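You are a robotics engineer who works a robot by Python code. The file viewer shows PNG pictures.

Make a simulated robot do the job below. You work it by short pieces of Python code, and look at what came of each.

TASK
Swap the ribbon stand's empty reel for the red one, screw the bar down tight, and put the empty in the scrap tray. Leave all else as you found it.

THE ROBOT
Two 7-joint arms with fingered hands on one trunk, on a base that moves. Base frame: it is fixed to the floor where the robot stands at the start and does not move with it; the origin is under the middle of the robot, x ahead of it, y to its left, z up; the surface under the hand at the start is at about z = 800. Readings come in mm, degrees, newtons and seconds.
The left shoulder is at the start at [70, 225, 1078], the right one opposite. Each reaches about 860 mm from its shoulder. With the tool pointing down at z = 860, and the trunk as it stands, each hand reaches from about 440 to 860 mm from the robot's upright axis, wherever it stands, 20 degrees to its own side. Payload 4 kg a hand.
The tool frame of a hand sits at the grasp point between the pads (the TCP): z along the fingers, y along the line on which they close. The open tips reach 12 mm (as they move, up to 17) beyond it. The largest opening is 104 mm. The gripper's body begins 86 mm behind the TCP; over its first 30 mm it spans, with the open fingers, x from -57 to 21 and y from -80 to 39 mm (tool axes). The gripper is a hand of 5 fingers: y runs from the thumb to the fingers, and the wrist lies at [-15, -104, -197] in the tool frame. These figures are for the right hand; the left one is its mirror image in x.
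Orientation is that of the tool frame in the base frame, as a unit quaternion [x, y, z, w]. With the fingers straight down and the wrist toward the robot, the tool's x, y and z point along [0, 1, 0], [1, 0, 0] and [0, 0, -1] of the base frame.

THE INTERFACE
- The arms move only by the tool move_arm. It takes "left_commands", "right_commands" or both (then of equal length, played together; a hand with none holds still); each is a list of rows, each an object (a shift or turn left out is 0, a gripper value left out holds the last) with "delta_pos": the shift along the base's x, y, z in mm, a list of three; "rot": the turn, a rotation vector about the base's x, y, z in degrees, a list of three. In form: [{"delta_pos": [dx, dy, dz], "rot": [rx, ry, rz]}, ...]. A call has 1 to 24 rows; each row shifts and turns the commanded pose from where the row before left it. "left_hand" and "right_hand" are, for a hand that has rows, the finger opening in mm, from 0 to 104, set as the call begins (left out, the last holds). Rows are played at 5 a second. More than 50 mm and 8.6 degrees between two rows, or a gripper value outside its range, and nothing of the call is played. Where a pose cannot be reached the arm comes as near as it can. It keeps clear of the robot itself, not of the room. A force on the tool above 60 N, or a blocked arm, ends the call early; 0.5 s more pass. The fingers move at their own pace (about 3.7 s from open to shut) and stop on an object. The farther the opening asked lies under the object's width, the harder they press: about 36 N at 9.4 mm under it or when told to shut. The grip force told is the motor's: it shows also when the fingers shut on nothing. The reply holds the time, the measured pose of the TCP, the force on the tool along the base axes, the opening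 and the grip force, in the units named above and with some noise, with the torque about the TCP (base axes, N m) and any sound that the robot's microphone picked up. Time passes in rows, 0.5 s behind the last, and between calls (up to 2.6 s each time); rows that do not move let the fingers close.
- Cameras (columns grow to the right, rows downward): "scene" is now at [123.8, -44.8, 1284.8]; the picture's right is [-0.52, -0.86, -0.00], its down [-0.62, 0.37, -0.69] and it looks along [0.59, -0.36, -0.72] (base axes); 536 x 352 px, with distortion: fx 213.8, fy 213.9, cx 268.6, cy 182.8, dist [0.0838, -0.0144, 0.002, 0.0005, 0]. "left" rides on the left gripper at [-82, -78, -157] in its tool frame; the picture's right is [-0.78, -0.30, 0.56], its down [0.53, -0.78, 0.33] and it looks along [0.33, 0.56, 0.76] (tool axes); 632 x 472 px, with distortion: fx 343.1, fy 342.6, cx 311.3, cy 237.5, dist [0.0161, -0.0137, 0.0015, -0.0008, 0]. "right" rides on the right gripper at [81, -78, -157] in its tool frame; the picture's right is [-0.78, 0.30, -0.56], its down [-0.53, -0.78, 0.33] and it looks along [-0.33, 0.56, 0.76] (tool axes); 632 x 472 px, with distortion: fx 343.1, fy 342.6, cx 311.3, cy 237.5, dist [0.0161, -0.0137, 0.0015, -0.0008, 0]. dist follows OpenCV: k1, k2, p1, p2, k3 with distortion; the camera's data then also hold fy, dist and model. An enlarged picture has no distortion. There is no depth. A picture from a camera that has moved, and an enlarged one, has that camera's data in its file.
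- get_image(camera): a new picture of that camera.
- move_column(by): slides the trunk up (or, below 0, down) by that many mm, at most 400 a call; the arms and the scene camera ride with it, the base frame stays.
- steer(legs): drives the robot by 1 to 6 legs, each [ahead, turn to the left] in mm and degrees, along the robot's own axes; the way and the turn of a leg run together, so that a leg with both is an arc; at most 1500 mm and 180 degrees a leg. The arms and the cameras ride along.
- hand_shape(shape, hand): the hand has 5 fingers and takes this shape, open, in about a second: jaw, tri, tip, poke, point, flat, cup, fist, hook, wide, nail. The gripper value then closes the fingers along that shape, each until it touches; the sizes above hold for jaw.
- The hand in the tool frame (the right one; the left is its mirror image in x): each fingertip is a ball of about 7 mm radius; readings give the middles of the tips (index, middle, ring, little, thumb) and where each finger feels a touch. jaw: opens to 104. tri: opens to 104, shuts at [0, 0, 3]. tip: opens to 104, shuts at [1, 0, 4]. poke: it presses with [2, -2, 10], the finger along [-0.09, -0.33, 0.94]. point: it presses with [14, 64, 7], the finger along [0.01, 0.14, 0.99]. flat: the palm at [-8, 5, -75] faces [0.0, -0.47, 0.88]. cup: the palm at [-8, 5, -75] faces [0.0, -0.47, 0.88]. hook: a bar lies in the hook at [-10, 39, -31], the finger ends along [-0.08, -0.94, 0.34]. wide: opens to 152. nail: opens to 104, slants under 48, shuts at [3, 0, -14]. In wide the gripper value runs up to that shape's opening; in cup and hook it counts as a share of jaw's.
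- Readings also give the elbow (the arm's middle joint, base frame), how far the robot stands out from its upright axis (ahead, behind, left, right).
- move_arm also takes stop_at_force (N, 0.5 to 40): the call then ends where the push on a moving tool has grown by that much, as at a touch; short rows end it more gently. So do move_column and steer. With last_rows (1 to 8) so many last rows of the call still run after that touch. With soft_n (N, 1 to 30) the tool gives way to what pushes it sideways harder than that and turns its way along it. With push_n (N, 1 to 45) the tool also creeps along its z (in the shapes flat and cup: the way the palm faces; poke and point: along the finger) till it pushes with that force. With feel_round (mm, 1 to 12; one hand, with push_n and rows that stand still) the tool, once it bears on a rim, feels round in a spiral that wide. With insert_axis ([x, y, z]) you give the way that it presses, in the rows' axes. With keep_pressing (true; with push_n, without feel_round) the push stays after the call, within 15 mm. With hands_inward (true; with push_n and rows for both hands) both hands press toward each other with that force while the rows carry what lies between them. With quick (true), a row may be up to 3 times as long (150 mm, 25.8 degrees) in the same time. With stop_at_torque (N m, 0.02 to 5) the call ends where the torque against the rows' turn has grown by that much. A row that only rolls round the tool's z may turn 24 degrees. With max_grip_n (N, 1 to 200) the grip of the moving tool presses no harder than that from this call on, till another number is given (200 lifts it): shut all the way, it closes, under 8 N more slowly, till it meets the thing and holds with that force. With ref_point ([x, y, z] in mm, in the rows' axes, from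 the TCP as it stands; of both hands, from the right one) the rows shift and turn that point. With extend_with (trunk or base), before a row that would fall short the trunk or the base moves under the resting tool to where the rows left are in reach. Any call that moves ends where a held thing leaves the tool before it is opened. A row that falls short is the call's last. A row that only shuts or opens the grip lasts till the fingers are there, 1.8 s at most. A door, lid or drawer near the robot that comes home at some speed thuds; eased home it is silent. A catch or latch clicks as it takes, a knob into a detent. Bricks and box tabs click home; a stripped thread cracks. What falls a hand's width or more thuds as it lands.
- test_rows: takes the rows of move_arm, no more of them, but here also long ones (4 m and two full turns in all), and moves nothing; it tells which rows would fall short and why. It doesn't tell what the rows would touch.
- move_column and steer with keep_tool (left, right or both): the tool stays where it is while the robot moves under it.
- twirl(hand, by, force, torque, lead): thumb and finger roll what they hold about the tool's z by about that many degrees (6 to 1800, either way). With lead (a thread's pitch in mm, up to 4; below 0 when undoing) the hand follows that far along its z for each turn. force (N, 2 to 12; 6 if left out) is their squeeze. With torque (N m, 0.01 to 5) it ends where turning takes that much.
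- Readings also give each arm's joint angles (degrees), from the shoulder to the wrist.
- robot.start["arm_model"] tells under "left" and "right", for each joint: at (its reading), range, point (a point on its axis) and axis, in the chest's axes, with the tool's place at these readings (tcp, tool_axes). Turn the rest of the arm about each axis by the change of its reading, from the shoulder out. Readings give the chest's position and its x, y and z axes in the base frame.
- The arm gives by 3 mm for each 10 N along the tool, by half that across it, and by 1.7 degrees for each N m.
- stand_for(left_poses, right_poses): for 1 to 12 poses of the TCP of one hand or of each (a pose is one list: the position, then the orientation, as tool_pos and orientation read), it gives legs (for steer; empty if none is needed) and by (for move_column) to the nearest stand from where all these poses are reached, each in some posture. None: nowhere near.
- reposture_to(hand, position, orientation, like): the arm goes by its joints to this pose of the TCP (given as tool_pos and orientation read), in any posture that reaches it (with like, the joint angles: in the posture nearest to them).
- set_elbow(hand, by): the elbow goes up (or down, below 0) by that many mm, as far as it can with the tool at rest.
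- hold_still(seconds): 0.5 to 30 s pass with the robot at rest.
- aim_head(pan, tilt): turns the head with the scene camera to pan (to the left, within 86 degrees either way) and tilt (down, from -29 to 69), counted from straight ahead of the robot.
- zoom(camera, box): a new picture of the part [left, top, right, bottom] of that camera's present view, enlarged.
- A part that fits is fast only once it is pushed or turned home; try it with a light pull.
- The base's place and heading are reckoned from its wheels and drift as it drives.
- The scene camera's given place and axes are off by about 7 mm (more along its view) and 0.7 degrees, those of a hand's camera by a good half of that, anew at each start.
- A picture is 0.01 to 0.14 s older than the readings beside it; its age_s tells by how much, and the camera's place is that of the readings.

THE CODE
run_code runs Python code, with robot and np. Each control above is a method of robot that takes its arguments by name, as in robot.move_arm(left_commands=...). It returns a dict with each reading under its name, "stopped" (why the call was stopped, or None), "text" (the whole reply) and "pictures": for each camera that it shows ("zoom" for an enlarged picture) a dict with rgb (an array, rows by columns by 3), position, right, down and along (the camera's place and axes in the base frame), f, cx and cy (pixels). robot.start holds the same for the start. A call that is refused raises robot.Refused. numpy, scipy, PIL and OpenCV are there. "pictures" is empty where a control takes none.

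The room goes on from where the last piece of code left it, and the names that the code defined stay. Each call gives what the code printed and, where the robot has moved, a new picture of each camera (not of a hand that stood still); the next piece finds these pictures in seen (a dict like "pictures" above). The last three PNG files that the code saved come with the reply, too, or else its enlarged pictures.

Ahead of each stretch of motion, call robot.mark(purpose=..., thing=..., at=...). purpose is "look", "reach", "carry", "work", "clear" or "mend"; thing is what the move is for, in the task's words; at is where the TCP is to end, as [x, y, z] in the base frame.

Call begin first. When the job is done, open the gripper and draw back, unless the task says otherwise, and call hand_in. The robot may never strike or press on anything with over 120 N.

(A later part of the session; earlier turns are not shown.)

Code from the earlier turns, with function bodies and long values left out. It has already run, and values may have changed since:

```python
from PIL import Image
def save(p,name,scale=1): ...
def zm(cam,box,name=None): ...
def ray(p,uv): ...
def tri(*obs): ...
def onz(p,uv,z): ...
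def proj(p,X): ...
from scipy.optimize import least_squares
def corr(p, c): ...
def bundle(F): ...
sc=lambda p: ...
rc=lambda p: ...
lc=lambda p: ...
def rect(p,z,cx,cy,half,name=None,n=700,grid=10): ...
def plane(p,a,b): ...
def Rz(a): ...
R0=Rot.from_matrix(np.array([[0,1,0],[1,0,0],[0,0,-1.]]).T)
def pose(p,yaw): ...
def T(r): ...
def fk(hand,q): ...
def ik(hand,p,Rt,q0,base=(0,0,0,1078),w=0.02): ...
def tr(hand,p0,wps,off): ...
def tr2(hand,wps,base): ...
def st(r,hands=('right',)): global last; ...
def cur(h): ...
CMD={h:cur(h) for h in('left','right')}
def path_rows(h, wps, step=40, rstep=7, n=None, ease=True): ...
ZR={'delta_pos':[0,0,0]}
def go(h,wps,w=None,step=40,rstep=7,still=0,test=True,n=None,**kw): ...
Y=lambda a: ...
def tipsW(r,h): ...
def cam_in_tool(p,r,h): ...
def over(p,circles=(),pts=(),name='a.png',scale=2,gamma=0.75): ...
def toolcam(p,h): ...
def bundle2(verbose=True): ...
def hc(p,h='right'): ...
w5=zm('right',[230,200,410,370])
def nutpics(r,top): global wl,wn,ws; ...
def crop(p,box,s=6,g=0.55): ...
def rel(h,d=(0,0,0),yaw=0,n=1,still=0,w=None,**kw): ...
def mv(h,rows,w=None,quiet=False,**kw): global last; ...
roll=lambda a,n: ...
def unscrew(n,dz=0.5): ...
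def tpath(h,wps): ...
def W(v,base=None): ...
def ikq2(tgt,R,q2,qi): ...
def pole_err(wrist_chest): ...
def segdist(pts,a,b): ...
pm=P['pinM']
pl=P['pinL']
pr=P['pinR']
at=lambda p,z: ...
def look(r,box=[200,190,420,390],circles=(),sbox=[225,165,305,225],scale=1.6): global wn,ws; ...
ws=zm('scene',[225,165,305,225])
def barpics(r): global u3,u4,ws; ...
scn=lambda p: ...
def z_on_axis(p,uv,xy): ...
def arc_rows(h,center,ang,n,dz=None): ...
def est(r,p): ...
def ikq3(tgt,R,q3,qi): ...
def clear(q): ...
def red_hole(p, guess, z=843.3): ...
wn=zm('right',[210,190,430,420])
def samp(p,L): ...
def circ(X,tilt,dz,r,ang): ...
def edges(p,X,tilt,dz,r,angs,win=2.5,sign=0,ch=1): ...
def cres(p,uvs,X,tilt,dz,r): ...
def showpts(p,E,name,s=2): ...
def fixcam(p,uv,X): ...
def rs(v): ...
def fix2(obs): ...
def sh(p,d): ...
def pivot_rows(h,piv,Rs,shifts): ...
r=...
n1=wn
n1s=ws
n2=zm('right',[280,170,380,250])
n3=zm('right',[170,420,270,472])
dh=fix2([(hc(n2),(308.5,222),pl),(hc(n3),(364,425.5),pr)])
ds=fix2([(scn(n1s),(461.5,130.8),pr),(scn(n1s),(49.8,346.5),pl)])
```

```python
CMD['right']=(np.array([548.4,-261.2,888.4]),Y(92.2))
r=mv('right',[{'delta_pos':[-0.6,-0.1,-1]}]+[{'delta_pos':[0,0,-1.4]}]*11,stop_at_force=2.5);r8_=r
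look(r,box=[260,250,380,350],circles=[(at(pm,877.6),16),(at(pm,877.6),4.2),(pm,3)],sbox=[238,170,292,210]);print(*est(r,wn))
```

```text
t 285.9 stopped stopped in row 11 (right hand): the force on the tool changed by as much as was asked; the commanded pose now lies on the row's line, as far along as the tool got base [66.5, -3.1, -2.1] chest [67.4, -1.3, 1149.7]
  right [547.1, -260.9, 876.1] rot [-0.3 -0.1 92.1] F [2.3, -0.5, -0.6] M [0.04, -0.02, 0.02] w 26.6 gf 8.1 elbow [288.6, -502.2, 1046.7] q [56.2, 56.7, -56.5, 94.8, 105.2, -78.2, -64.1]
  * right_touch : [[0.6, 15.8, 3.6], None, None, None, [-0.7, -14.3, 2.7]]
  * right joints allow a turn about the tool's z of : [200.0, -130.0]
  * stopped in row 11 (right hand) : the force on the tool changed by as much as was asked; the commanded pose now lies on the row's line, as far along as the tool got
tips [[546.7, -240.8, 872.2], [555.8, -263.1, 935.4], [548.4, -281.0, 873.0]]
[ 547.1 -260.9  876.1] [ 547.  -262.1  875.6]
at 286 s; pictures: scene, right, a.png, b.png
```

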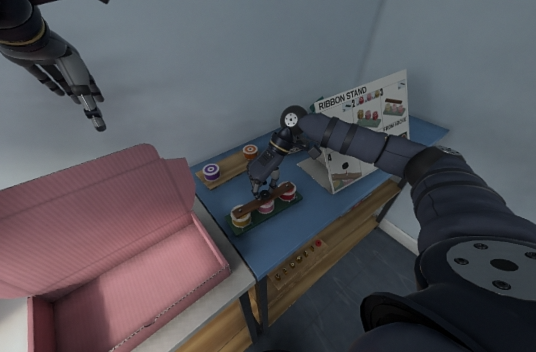

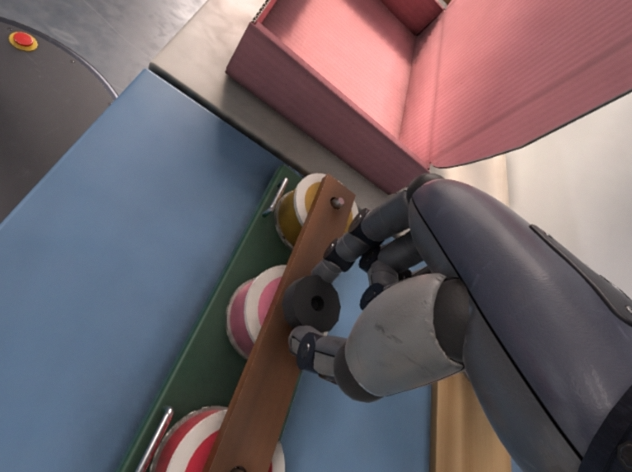

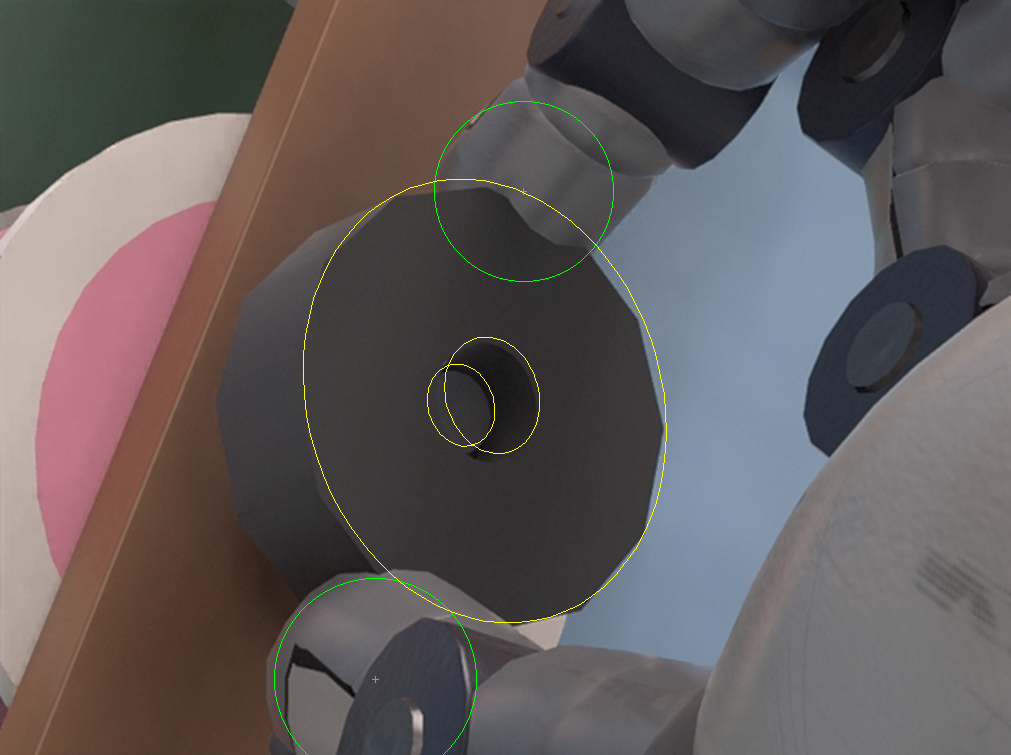

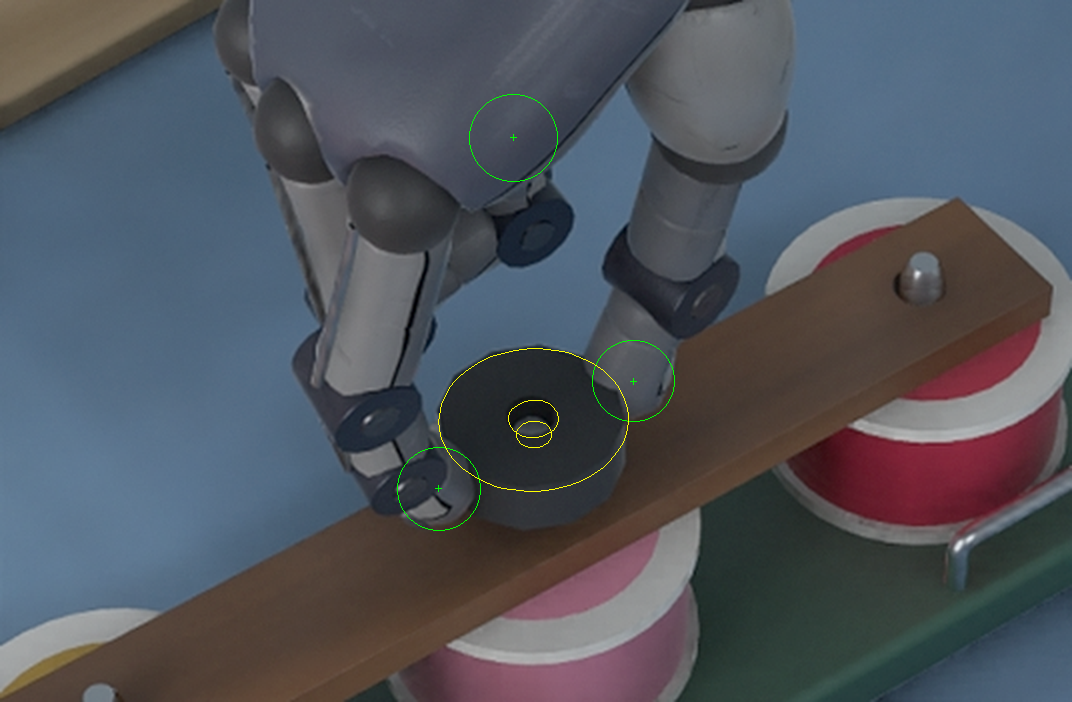

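```python
CMD['right']=(np.array([547.1,-261.3,875.8]),Y(92.2))
robot.mark(purpose='work',thing='nut',at=[547.2,-260,868.5])
r=mv('right',[{'delta_pos':[0.5,0.9,-0.7]}]+roll(-120,8),quiet=True,stop_at_torque=0.2)
TURN=120
def screw(n,dz=-0.5,tq=0.15,grip=8):
    global TURN
    for i in range(n):
        y=(CMD['right'][1]*R0.inv()).as_rotvec(degrees=True)[2]
        d=dz[i] if hasattr(dz,'__len__') else dz
        r=mv('right',[ZR]+roll(92-y,int(np.ceil((92-y)/20.5)))+[{'delta_pos':[0,0,d]}],w=42,quiet=True)
        if r['stopped']:break
        r=mv('right',[ZR]+roll(-120,8),w=0,max_grip_n=grip,quiet=True,stop_at_torque=tq)
        TURN+=92-(cur('right')[1]*R0.inv()).as_rotvec(degrees=True)[2]
        if r['stopped'] or np.linalg.norm(r['right_ft_force'])>6 or r['right_gripper_width']<18:break
    print('turned',TURN);return r
if not r['stopped'] and np.linalg.norm(r['right_ft_force'])<6: r=screw(2,dz=[-1.2,-0.5])
def nlook(r,top):
    look(r,box=[260,250,380,350],circles=[(at(pm,top),16),(pm,3)],sbox=[238,170,292,210]);print(*est(r,wn))
nlook(r,876.2)
```

```text
288.1 None [546.6, -259.6, 874.7] [  0.3  -0.2 -27.7] F [-3.5, -1.5, -1.0] M [0.01, 0.06, 0.03] w 26.4 gf 7.2 {}
290.9 None [547.4, -259.1, 875.0] [ 0.   0.  91.8] F [-0.4, -0.1, -0.3] M [0.0, -0.01, -0.01] w 42.8 gf 0.1 {}
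294.0 None [548.0, -258.9, 873.7] [  0.   -0.2 -28. ] F [-1.6, -0.6, 0.0] M [0.0, -0.02, 0.05] w 26.0 gf 8.4 {}
296.9 None [547.6, -258.9, 873.6] [-0.1  0.1 91.9] F [0.5, 0.0, 0.1] M [0.01, 0.01, 0.01] w 41.9 gf 0.1 {}
300.0 None [548.4, -260.0, 872.9] [  0.1  -0.2 -28.3] F [-1.1, -2.4, -0.2] M [0.05, 0.03, 0.03] w 24.2 gf 8.1 {}
turned 360.3019894892169
tips [[565.5, -268.5, 868.8], [541.6, -266.6, 931.9], [529.8, -250.9, 869.5]]
[ 548.4 -260.   872.9] [ 548.7 -261.2  874.2]
at 300 s; pictures: scene, right, a.png, b.png
```

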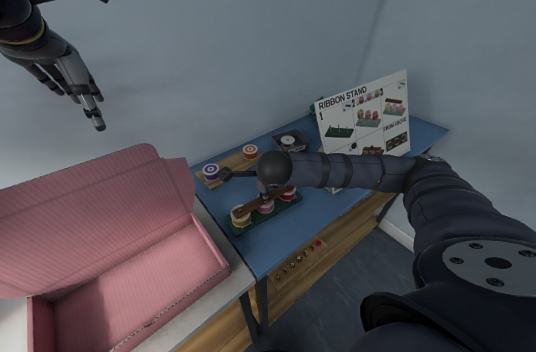

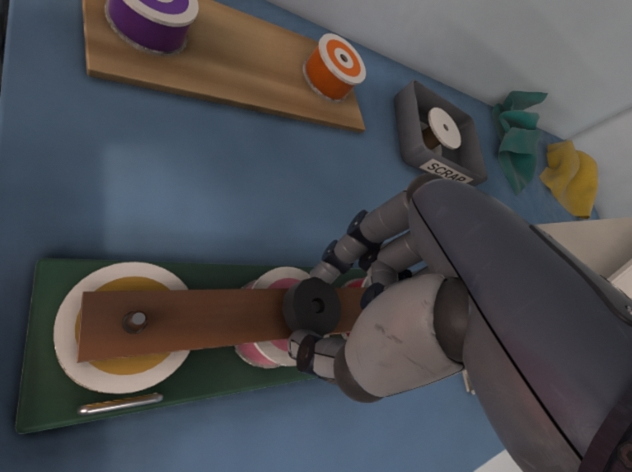

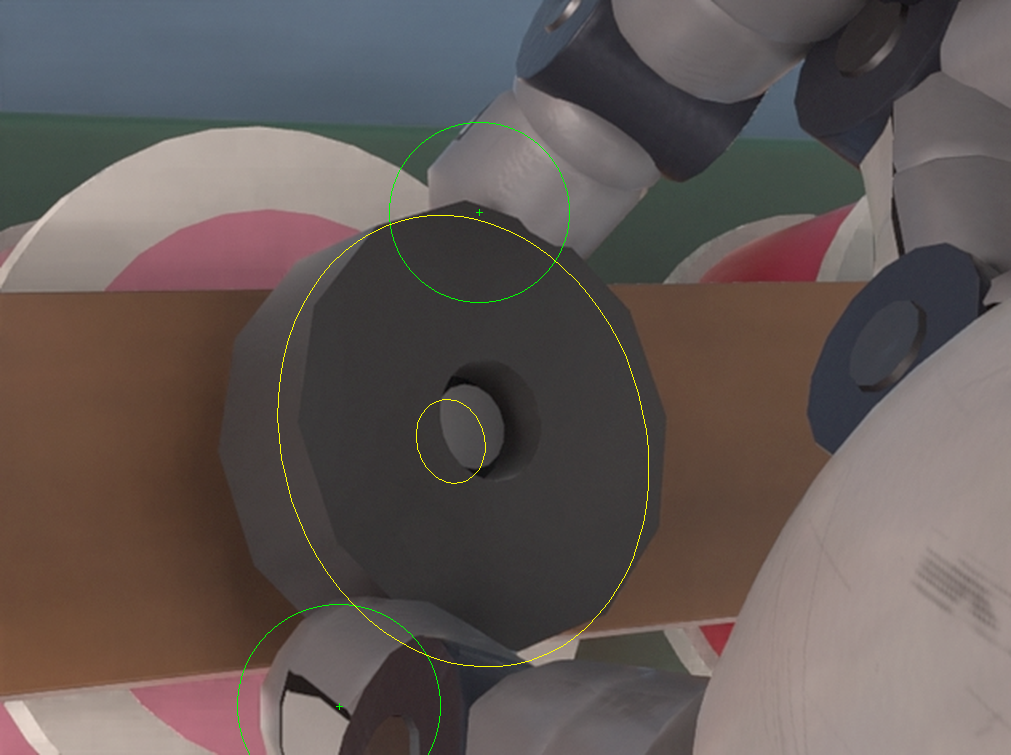

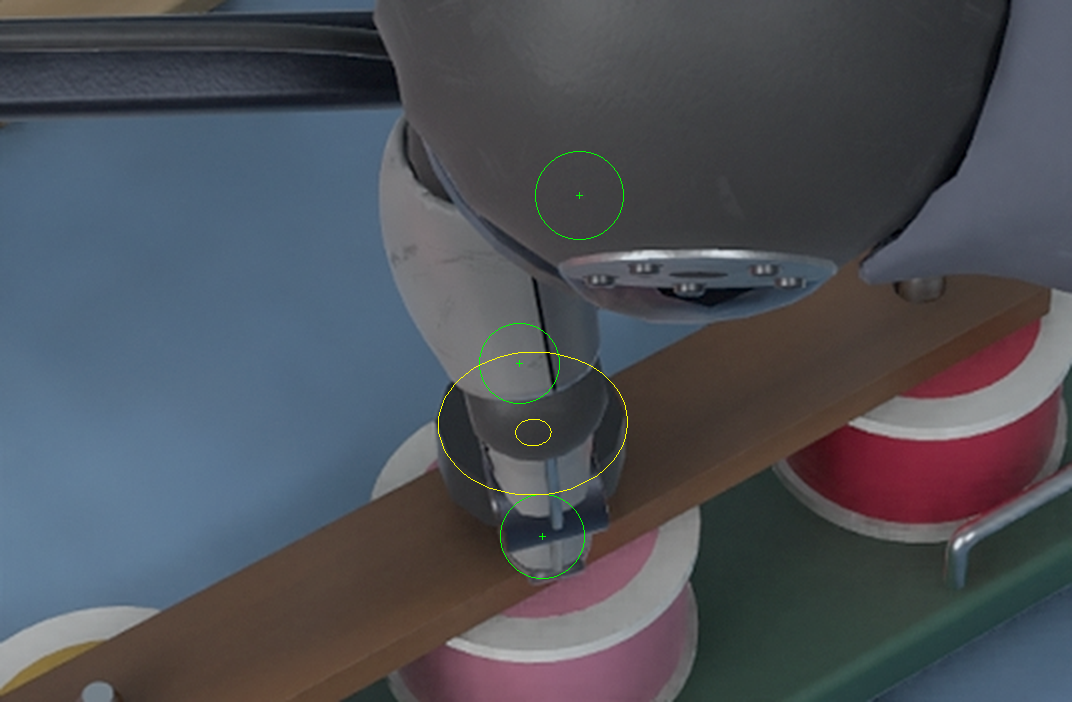

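```python
def screw(n,dz=-0.5,tq=0.15,grip=8,dxy=(0,0)):
    global TURN
    for i in range(n):
        y=(CMD['right'][1]*R0.inv()).as_rotvec(degrees=True)[2]
        d=dz[i] if hasattr(dz,'__len__') else dz
        e=dxy if i==0 else (0,0)
        r=mv('right',[ZR]+roll(92-y,int(np.ceil((92-y)/20.5)))+[{'delta_pos':[e[0],e[1],d]}],w=42,quiet=True)
        if r['stopped']:break
        r=mv('right',[ZR]+roll(-120,8),w=0,max_grip_n=grip,quiet=True,stop_at_torque=tq)
        TURN+=92-(cur('right')[1]*R0.inv()).as_rotvec(degrees=True)[2]
        if r['stopped'] or np.linalg.norm(r['right_ft_force'])>6 or r['right_gripper_width']<18 or r['right_moment'][2]>0.12:break
    print('turned',TURN);return r
r=screw(8,dxy=(-0.5,-0.5))
nlook(r,872)
```

```text
302.9 None [548.5, -260.5, 871.5] [ 0.1 -0.1 92.1] F [0.5, 0.9, 0.0] M [0.02, -0.02, 0.03] w 41.1 gf 0.1 {}
306.4 None [548.7, -260.5, 871.1] [  0.1  -0.1 -28. ] F [1.9, -1.6, 0.6] M [-0.01, -0.02, 0.05] w 22.1 gf 7.6 {}
309.4 None [546.2, -259.3, 873.7] [ 0.1 -0.1 91.9] F [0.3, 0.2, -0.3] M [0.0, -0.02, -0.02] w 42.9 gf 0.0 {}
312.4 None [548.1, -259.5, 873.4] [  0.2   0.  -28.2] F [-0.1, -0.4, 0.3] M [0.04, 0.04, 0.06] w 26.7 gf 7.4 {}
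315.5 None [548.0, -259.5, 873.2] [ 0.2  0.2 91.8] F [-0.3, -0.3, -0.4] M [-0.01, 0.05, -0.03] w 42.4 gf 0.0 {}
318.6 None [548.5, -259.3, 871.9] [  0.   -0.3 -28. ] F [0.6, 0.9, -0.2] M [0.0, -0.02, 0.02] w 24.6 gf 7.8 {}
321.6 None [548.1, -259.4, 872.1] [ 0.  -0.2 92.1] F [1.1, -0.1, 0.7] M [0.02, -0.01, 0.0] w 41.6 gf 0.1 {}
324.7 None [549.0, -259.7, 871.6] [  0.2  -0.4 -28. ] F [1.3, -0.6, -1.1] M [-0.03, -0.01, 0.03] w 24.7 gf 8.1 {}
327.8 None [547.8, -260.2, 869.7] [ 0.3  0.1 91.9] F [0.0, 0.3, 0.1] M [-0.01, 0.02, 0.0] w 42.2 gf 0.0 {}
330.9 None [547.5, -259.8, 869.7] [  0.   -0.2 -28.3] F [2.9, -0.6, -0.2] M [0.0, -0.02, -0.01] w 26.1 gf 7.8 {}
333.9 None [547.3, -260.6, 869.5] [ 0.  -0.2 91.8] F [-0.4, 0.3, 0.8] M [-0.04, 0.0, 0.01] w 42.1 gf 0.0 {}
337.0 None [547.6, -260.7, 869.2] [  0.4  -0.1 -28.2] F [0.7, 0.3, 0.4] M [-0.01, 0.0, 0.04] w 24.4 gf 8.2 {}
340.1 None [547.3, -261.3, 869.8] [ 0.3  0.1 91.9] F [0.3, 0.9, 0.0] M [-0.01, -0.03, -0.01] w 40.1 gf 0.1 {}
343.6 None [547.0, -261.4, 870.0] [ -0.2   0.  -28. ] F [-1.6, -1.6, -1.1] M [0.0, 0.01, 0.01] w 23.7 gf 8.1 {}
347.4 None [548.0, -259.8, 869.5] [ 0.2 -0.2 91.8] F [0.4, -0.2, -0.2] M [0.02, 0.01, 0.04] w 43.9 gf 0.0 {}
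350.7 None [546.6, -259.1, 869.1] [  0.1  -0.2 -28.2] F [1.2, -0.3, 0.0] M [0.0, -0.01, 0.03] w 25.8 gf 7.9 {}
turned 1321.1367490413431
tips [[563.7, -267.6, 865.4], [540.5, -265.4, 927.7], [528.4, -249.6, 865.8]]
[ 546.6 -259.1  869.1] [ 547.5 -261.6  869.4]
at 351 s; pictures: scene, right, a.png, b.png
```

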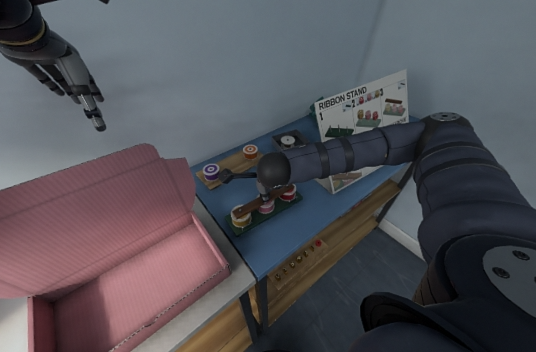

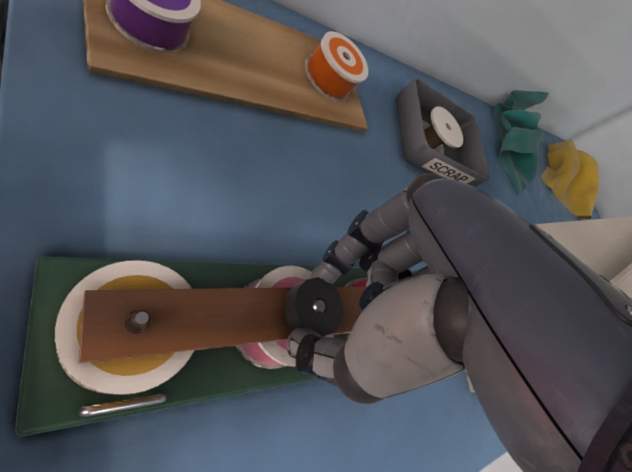

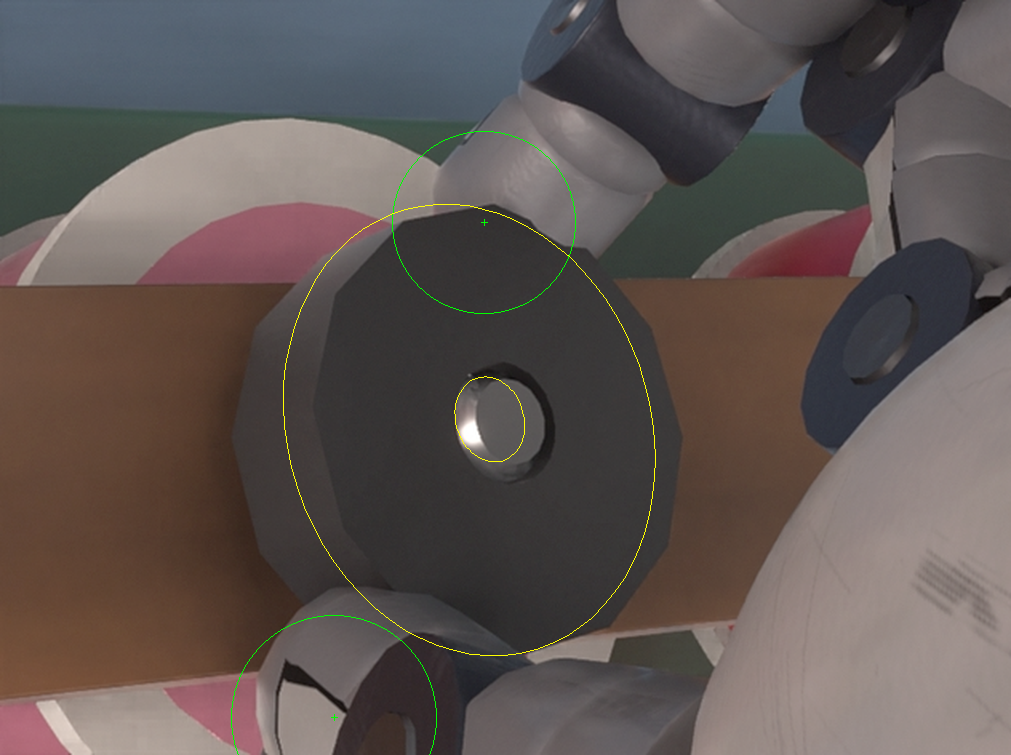

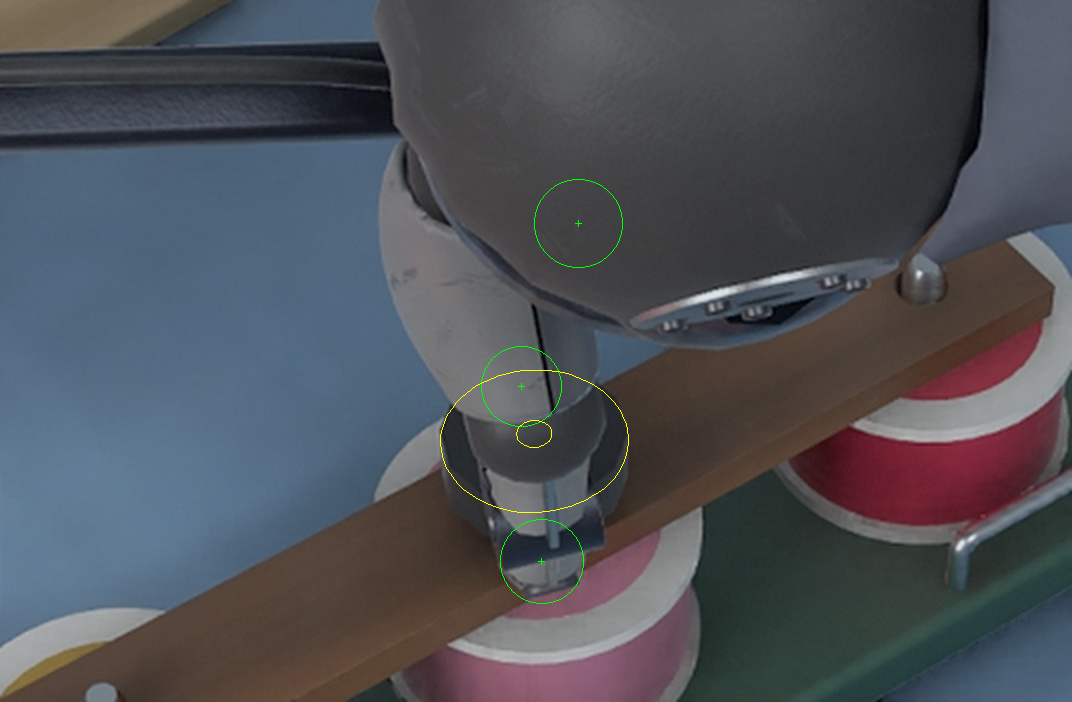

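```python
for i in range(3):
    y=(CMD['right'][1]*R0.inv()).as_rotvec(degrees=True)[2]
    r=mv('right',[ZR]+roll(92-y,6)+[{'delta_pos':[0,0,-0.3 if i==0 else 0]}],w=42,quiet=True)
    r=mv('right',[ZR]+roll(-120,15),w=0,max_grip_n=10,quiet=True,stop_at_torque=0.13)
    TURN+=92-(cur('right')[1]*R0.inv()).as_rotvec(degrees=True)[2]
    if r['stopped'] or r['right_moment'][2]>0.1 or np.linalg.norm(r['right_ft_force'])>6: break
    if i==1: break
print(TURN);print(r['text'][-700:])
nlook(r,871.5);zz=zm('scene',[225,165,305,225]);over(scn(zz),circles=[(pm,3),(pr,2.6),(pl,2.6)],name='c.png')
```

```text
353.8 None [546.6, -260.8, 868.5] [ 0.2  0.  91.6] F [0.3, 0.1, 0.7] M [0.02, 0.0, -0.01] w 41.4 gf 0.0 {}
358.3 None [547.0, -260.9, 869.3] [  0.3   0.  -28. ] F [0.0, -0.1, 0.3] M [-0.01, -0.02, 0.09] w 27.4 gf 5.1 {}
361.5 None [547.8, -259.5, 869.0] [ 0.3  0.1 91.8] F [-0.4, -0.3, -0.8] M [0.0, 0.0, 0.01] w 41.9 gf 0.1 {}
366.0 stopped in row 13 (right hand): the torque grew by the amount asked; the commanded pose is now the measured one [548.1, -259.5, 869.0] [ 0.1 -0.2  2.1] F [0.9, 0.0, -0.1] M [0.0, -0.02, 0.11] w 23.6 gf 9.7 {}
1531.0237212805775
, -59.2], [-25.1, -3.8, -66.3], [-36.3, -5.4, -69.5], [-0.8, -21.7, 2.6]]
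right_touch: [[0.8, 14.4, 4.2], -, -, -, [-0.3, -15.0, 2.2]]
right_joint angles: [84.6, 66.1, -100.9, 125.5, 43.6, -60.9, 69.4]
right_elbow: [271.7, -527.0, 1131.9]
right joints allow a turn about the tool's z of: [110.0, -220.0]
trunk travel left (down, up): [-645.0, 295.0]
robot x, y, heading: [66.5, -3.1, -2.2]
stands out: [686.0, 270.0, 309.0, 588.0]
chest position: [66.8, -2.2, 1149.4]
chest axes: [[0.9994, -0.0359, -0.0003], [0.0359, 0.9994, 0.0004], [0.0003, -0.0004, 1.0]]
head pan, tilt: [-31.2, 46.1]
stopped in row 13 (right hand): the torque grew by the amount asked; the commanded pose is now the measured one
tips [[566.8, -258.7, 865.5], [545.3, -268.4, 928.2], [526.5, -261.1, 866.3]]
[ 548.1 -259.5  869. ] [ 548.5 -260.9  868.2]
at 366 s; pictures: scene, right, a.png, b.png, c.png
```

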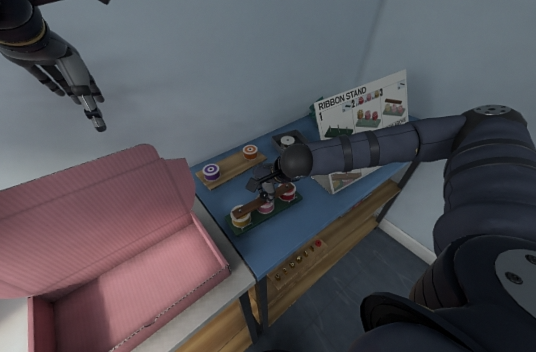

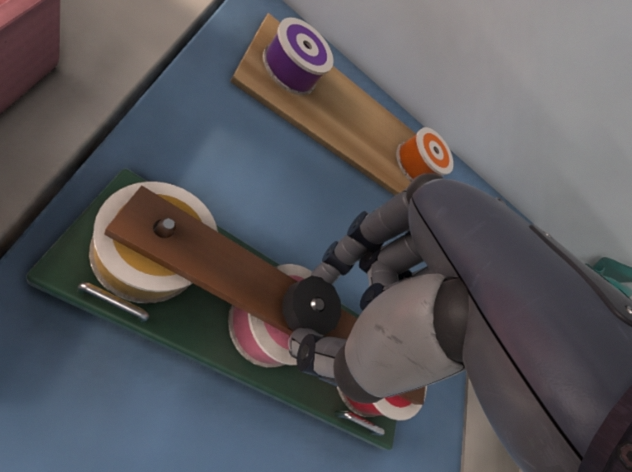

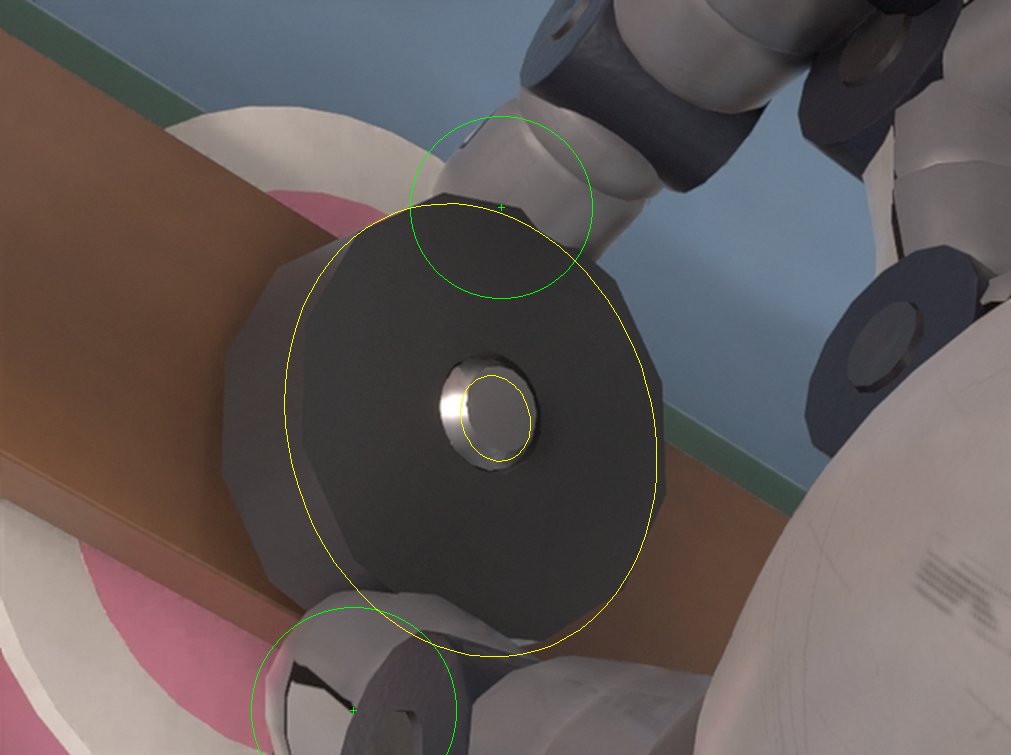

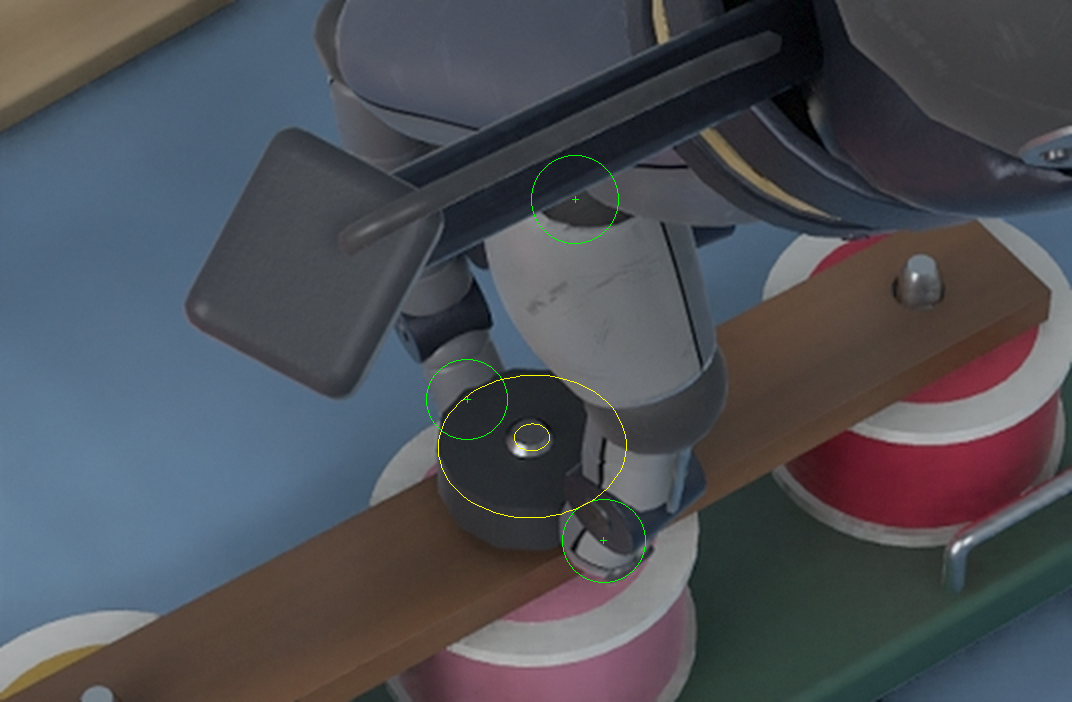

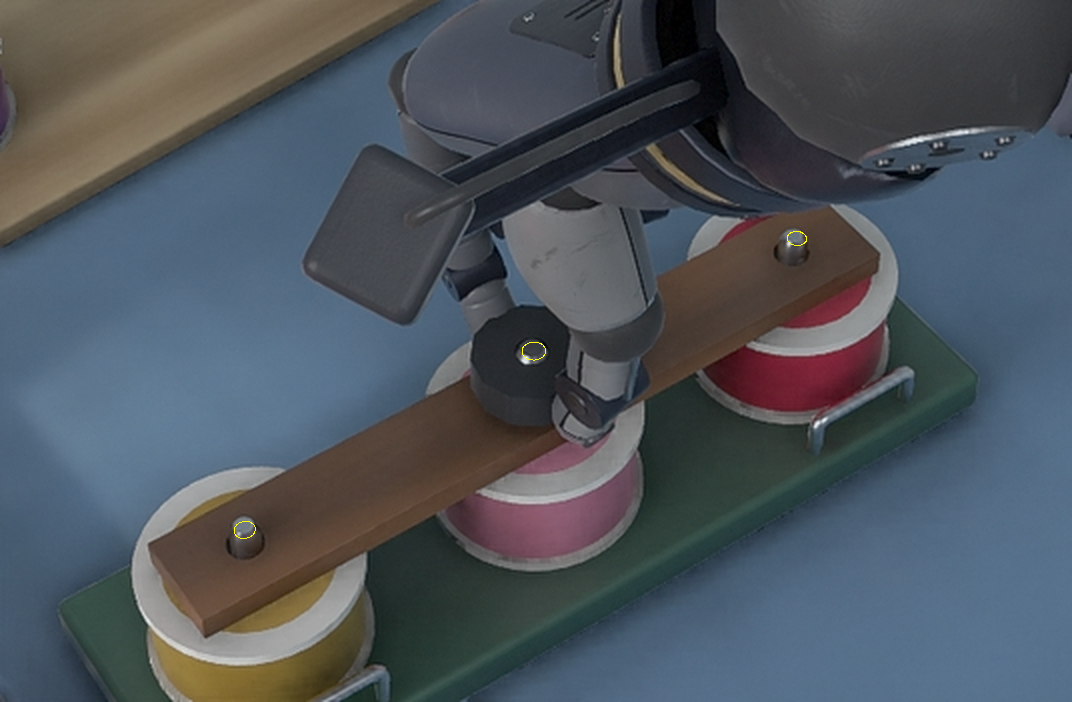

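```python
from scipy.ndimage import gaussian_filter1d
def nut_angle(p,huv,z=872.2):
    q=hc(p);c=onz(q,huv,z);A=np.arange(0,360,1.5);pts=[];wt=[]
    for a in A:
        rr=np.linspace(14.3,17.2,59);col,uv=samp(q,circ(c,(0,0),0,rr,a));g=np.abs(gaussian_filter1d(col,2,axis=0,order=1,mode='nearest')).sum(1);k=g.argmax();pts.append(circ(c,(0,0),0,rr[k],a)[0,:2]);wt.append(g[k])
    pts=np.array(pts);wt=np.array(wt);vd=(c-q['position'])[:2];vd/=np.linalg.norm(vd)
    m=((pts-c[:2])@vd>-3)&(wt>1.5);pts=pts[m]
    def f(v):
        d=pts-v[:2];a=(np.degrees(np.arctan2(d[:,1],d[:,0]))-v[2])%30-15
        return np.linalg.norm(d,axis=1)*np.cos(np.radians(a))-v[3]
    best=min((least_squares(f,[c[0],c[1],a0,15.5],loss='cauchy',f_scale=.08) for a0 in range(0,30,5)),key=lambda s:s.cost)
    return round(best.x[2]%30,1),round(best.x[3],2),len(pts),round(float(np.median(abs(best.fun))),3)
t1=zm('right',[230,200,410,370])
huv=proj(t1,onz(wn,(488/1.6,412/1.6),872))[0];print(huv)
print('start',nut_angle(w5,(312.2,280.3)),'now',nut_angle(t1,huv))
u,v=int(huv[0]),int(huv[1])
Image.fromarray(np.hstack([crop(w5,(282,248,342,313),10),crop(t1,(u-30,v-32,u+30,v+33),10)])).save('a.png')
```

```text
[309.4 290.7]
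start (np.float64(1.7), np.float64(15.63), 135, 0.02) now (np.float64(7.5), np.float64(15.51), 134, 0.031)
at 366 s; pictures: a.png
```

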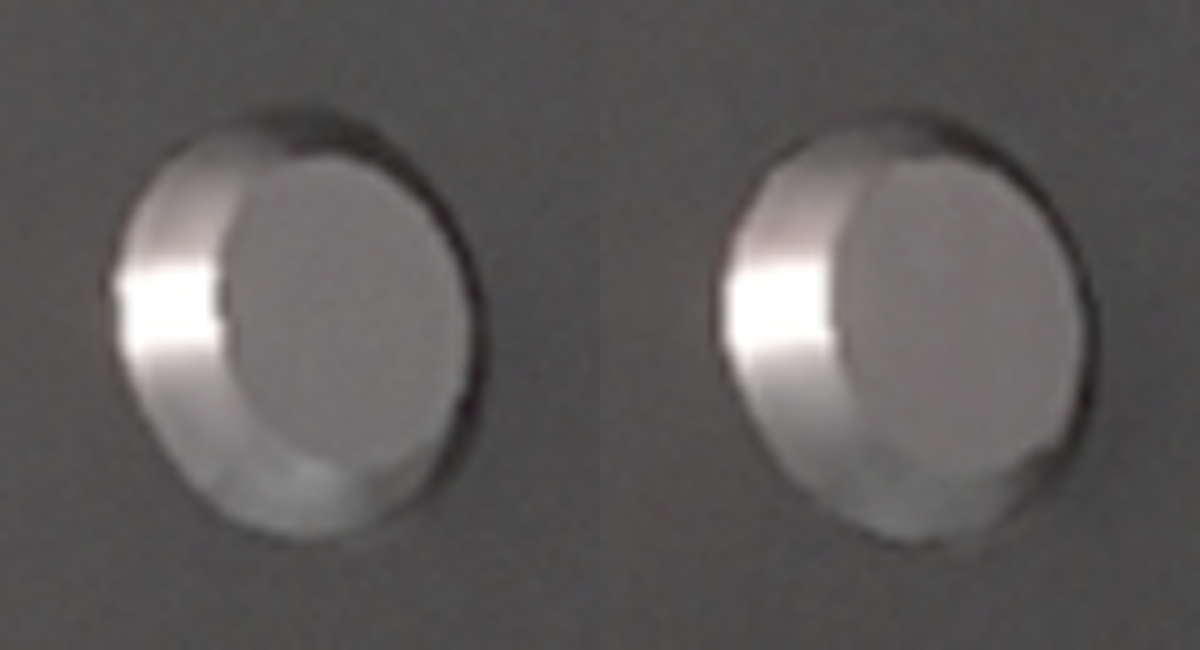

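```python
robot.mark(purpose='work',thing='nut',at=[547.5,-260,868.5])
r=mv('right',[ZR]+roll(-18,9)+[ZR,ZR],w=0,max_grip_n=20,stop_at_torque=0.15)
print(r['text'][-300:])
t2=zm('right',[230,200,410,370],'a.png');print(nut_angle(t2,huv))
zz=zm('scene',[225,165,305,225]);over(scn(zz),circles=[(pm,3),(pr,2.6),(pl,2.6)],name='c.png')
```

```text
t 369.4 stopped None base [66.5, -3.1, -2.2] chest [66.8, -2.5, 1149.4]
  right [548.0, -260.0, 869.1] rot [  0.    0.  -15.7] F [0.2, -2.5, -0.9] M [-0.02, 0.02, 0.21] w 21.0 gf 20.1 elbow [297.4, -512.6, 1121.6] q [82.5, 60.9, -98.6, 126.3, 40.4, -76.4, 88.3]
  * left_mean force : [0.19, 0.26, 0.24]
  * right_mean force : [0.3, -2.91, 0.01]
  * right_touch : [[0.6, 13.6, 4.1], None, None, None, [1.6, -15.0, 2.9]]
  * right joints allow a turn about the tool's z of : [90.0, -240.0]
 [90.0, -240.0]
trunk travel left (down, up): [-645.0, 295.0]
robot x, y, heading: [66.5, -3.1, -2.2]
stands out: [686.0, 270.0, 309.0, 571.0]
chest position: [66.8, -2.5, 1149.4]
chest axes: [[0.9994, -0.0359, -0.0003], [0.0359, 0.9994, 0.0007], [0.0003, -0.0007, 1.0]]
head pan, tilt: [-31.2, 46.1]
(np.float64(21.8), np.float64(15.5), 134, 0.029)
at 369 s; pictures: scene, right, a.png, c.png
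```

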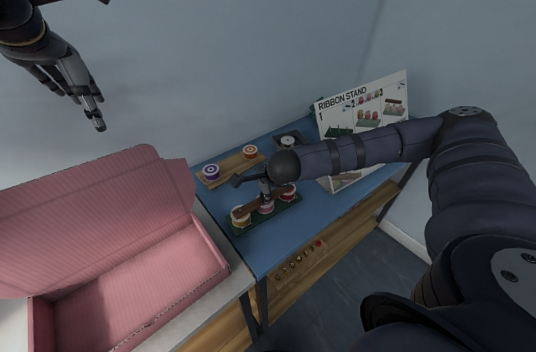

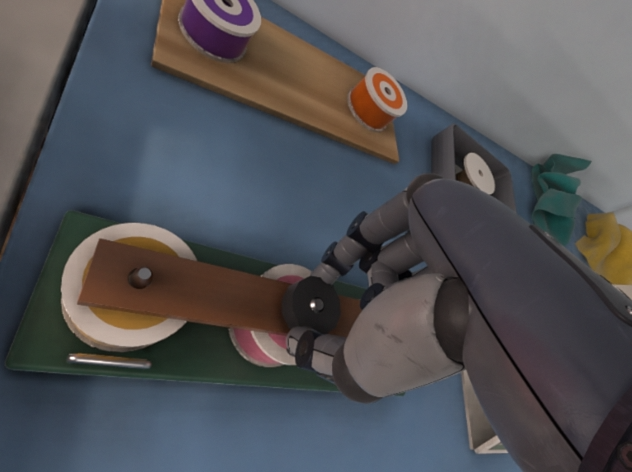

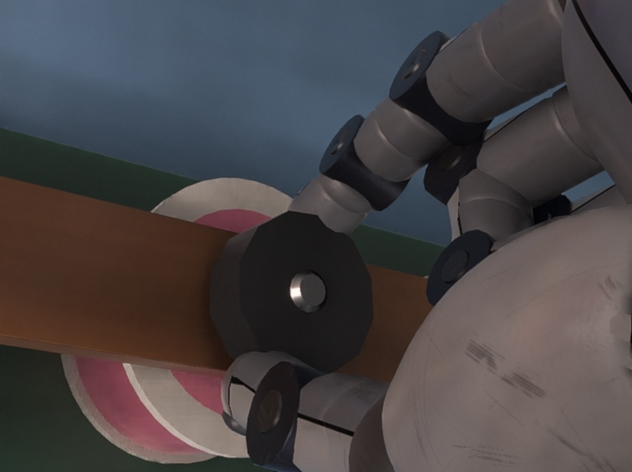

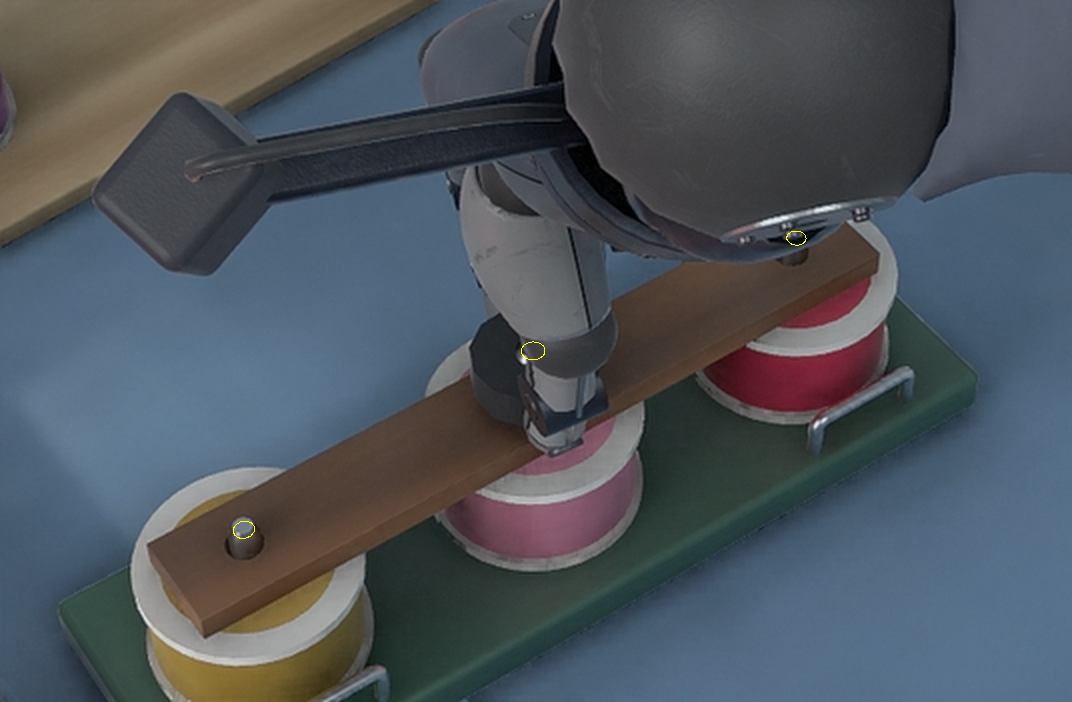

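```python
r=mv('right',[{'delta_pos':[0,-0.4,0]}]+roll(-20,10)+[ZR,ZR],w=0,max_grip_n=24,stop_at_torque=0.15)
print(r['text'][-200:])
t3=zm('right',[230,200,410,370],'a.png');print(nut_angle(t3,huv))
zz=zm('scene',[225,165,305,225]);over(scn(zz),circles=[(pm,3),(pr,2.6),(pl,2.6)],name='c.png')
```

```text
t 375.1 stopped stopped in row 13 (right hand): the torque grew by the amount asked; the commanded pose is now the measured one base [66.5, -3.1, -2.2] chest [66.5, -1.9, 1149.3]
  right [548.1, -259.3, 868.9] rot [  0.3   0.  -34.9] F [-0.9, -0.9, 0.2] M [-0.02, -0.01, 0.36] w 19.8 gf 23.9 elbow [325.1, -493.1, 1115.5] q [81.4, 54.3, -97.0, 124.3, 42.0, -91.2, 106.6]
  * left_mean force : [-0.01, -0.17, -0.12]
  * right_mean force : [0.22, 1.12, -0.55]
  * right_touch : [[-0.8, 14.3, 4.4], None, None, None, [-1.2, -14.7, 2.5]]
  * right joints allow a turn about the tool's z of : [70.0, -260.0]
  * stopped in row 13 (right hand) : the torque grew by the amount asked; the commanded pose is now the measured one
0358, 0.0], [0.0358, 0.9994, 0.0002], [0.0, -0.0002, 1.0]]
head pan, tilt: [-31.2, 46.1]
stopped in row 13 (right hand): the torque grew by the amount asked; the commanded pose is now the measured one
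(np.float64(9.3), np.float64(15.55), 135, 0.036)
at 375 s; pictures: scene, right, a.png, c.png
```

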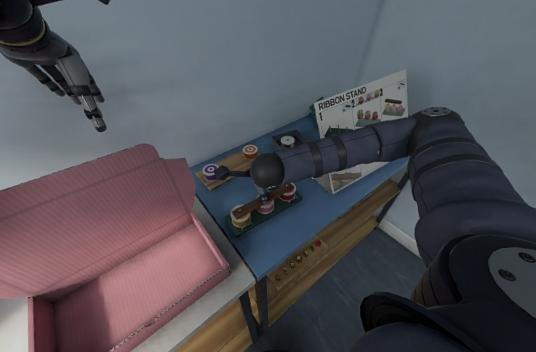

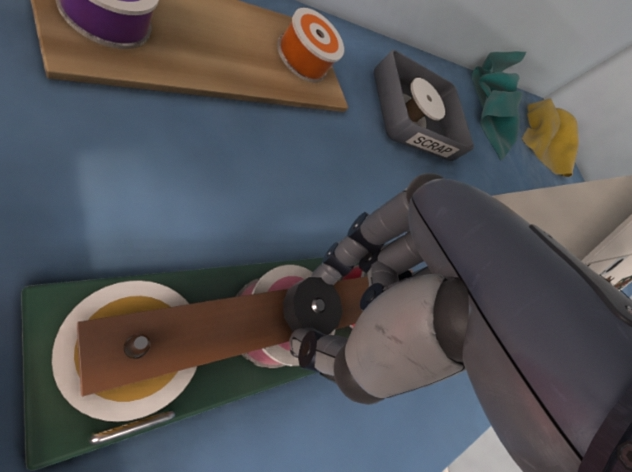

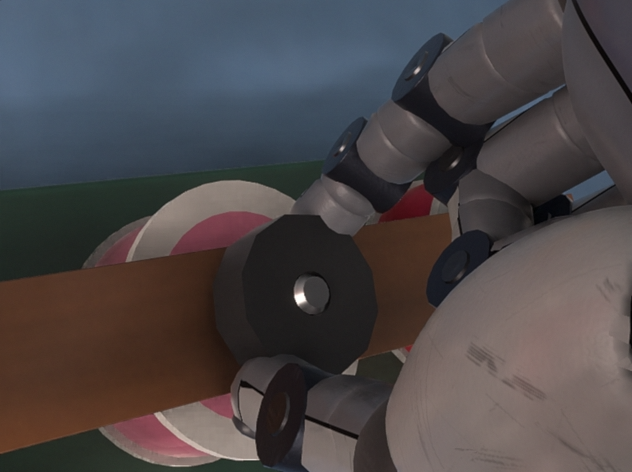

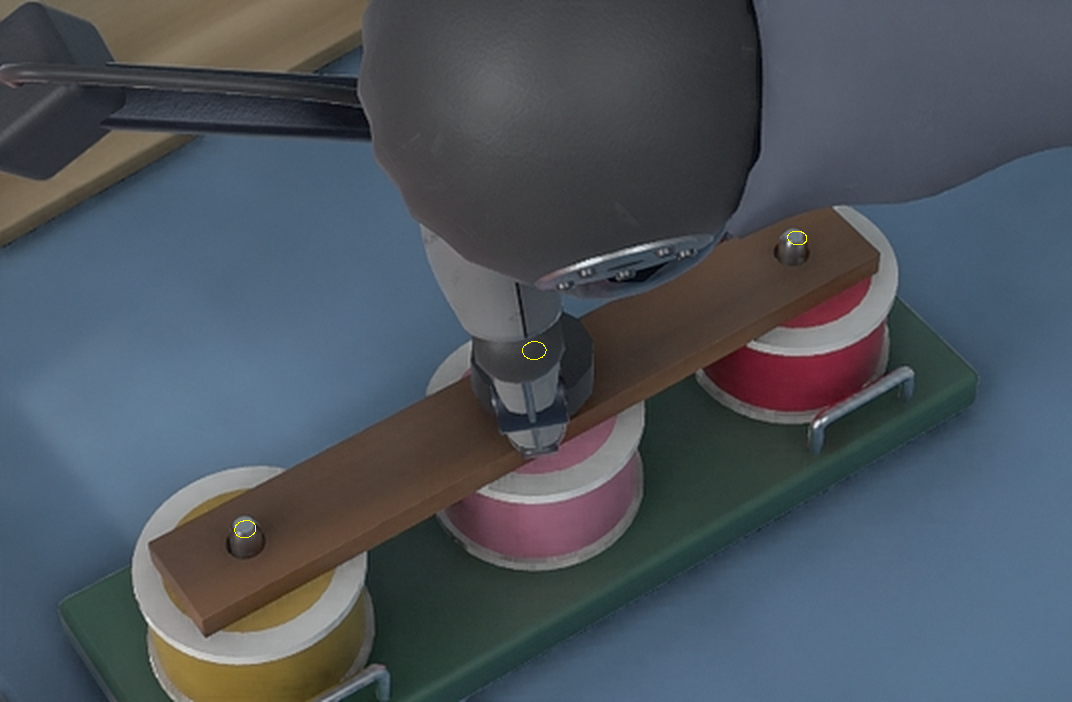

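```python
robot.mark(purpose='clear',thing='nut',at=[490,-335,1030])
rows,end=path_rows('right',[((548,-260,895),Y(-33)),((525,-290,970),Y(-14)),((490,-335,1030),Y(5))],step=35)
t=robot.test_rows(right_commands=rows);assert 'every row is in reach' in t['text'],t['text']
r=mv('right',[ZR]+rows,w=60)
f1=zm('right',[40,170,330,400],'a.png');f2=zm('scene',[220,165,310,240]);save(f2,'b.png',2)
f3=zm('scene',[150,60,450,260]);save(f3,'c.png',2)
u,v=proj(hc(robot.get_image(camera='right')['pictures']['right']),pm)[0];f4=zm('right',[int(u-55),int(v-42),int(u+55),int(v+42)])
print(nut_angle(f4,proj(hc(f4),at(pm,872.2))[0]))
```

```text
t 378.5 stopped None base [66.5, -3.1, -2.1] chest [66.9, -1.9, 1149.3]
  right [489.0, -336.8, 1030.4] rot [ 0.  -0.3  4.6] F [0.0, -0.2, 0.4] M [0.02, 0.05, -0.02] w 60.5 gf 0.0 elbow [156.5, -556.7, 1156.6] q [97.4, 86.6, -80.4, 131.9, 77.9, -73.5, 40.9]
  * right joints allow a turn about the tool's z of : [130.0, -210.0]
(np.float64(9.8), np.float64(15.52), 94, 0.021)
at 379 s; pictures: scene, right, a.png, b.png, c.png
```

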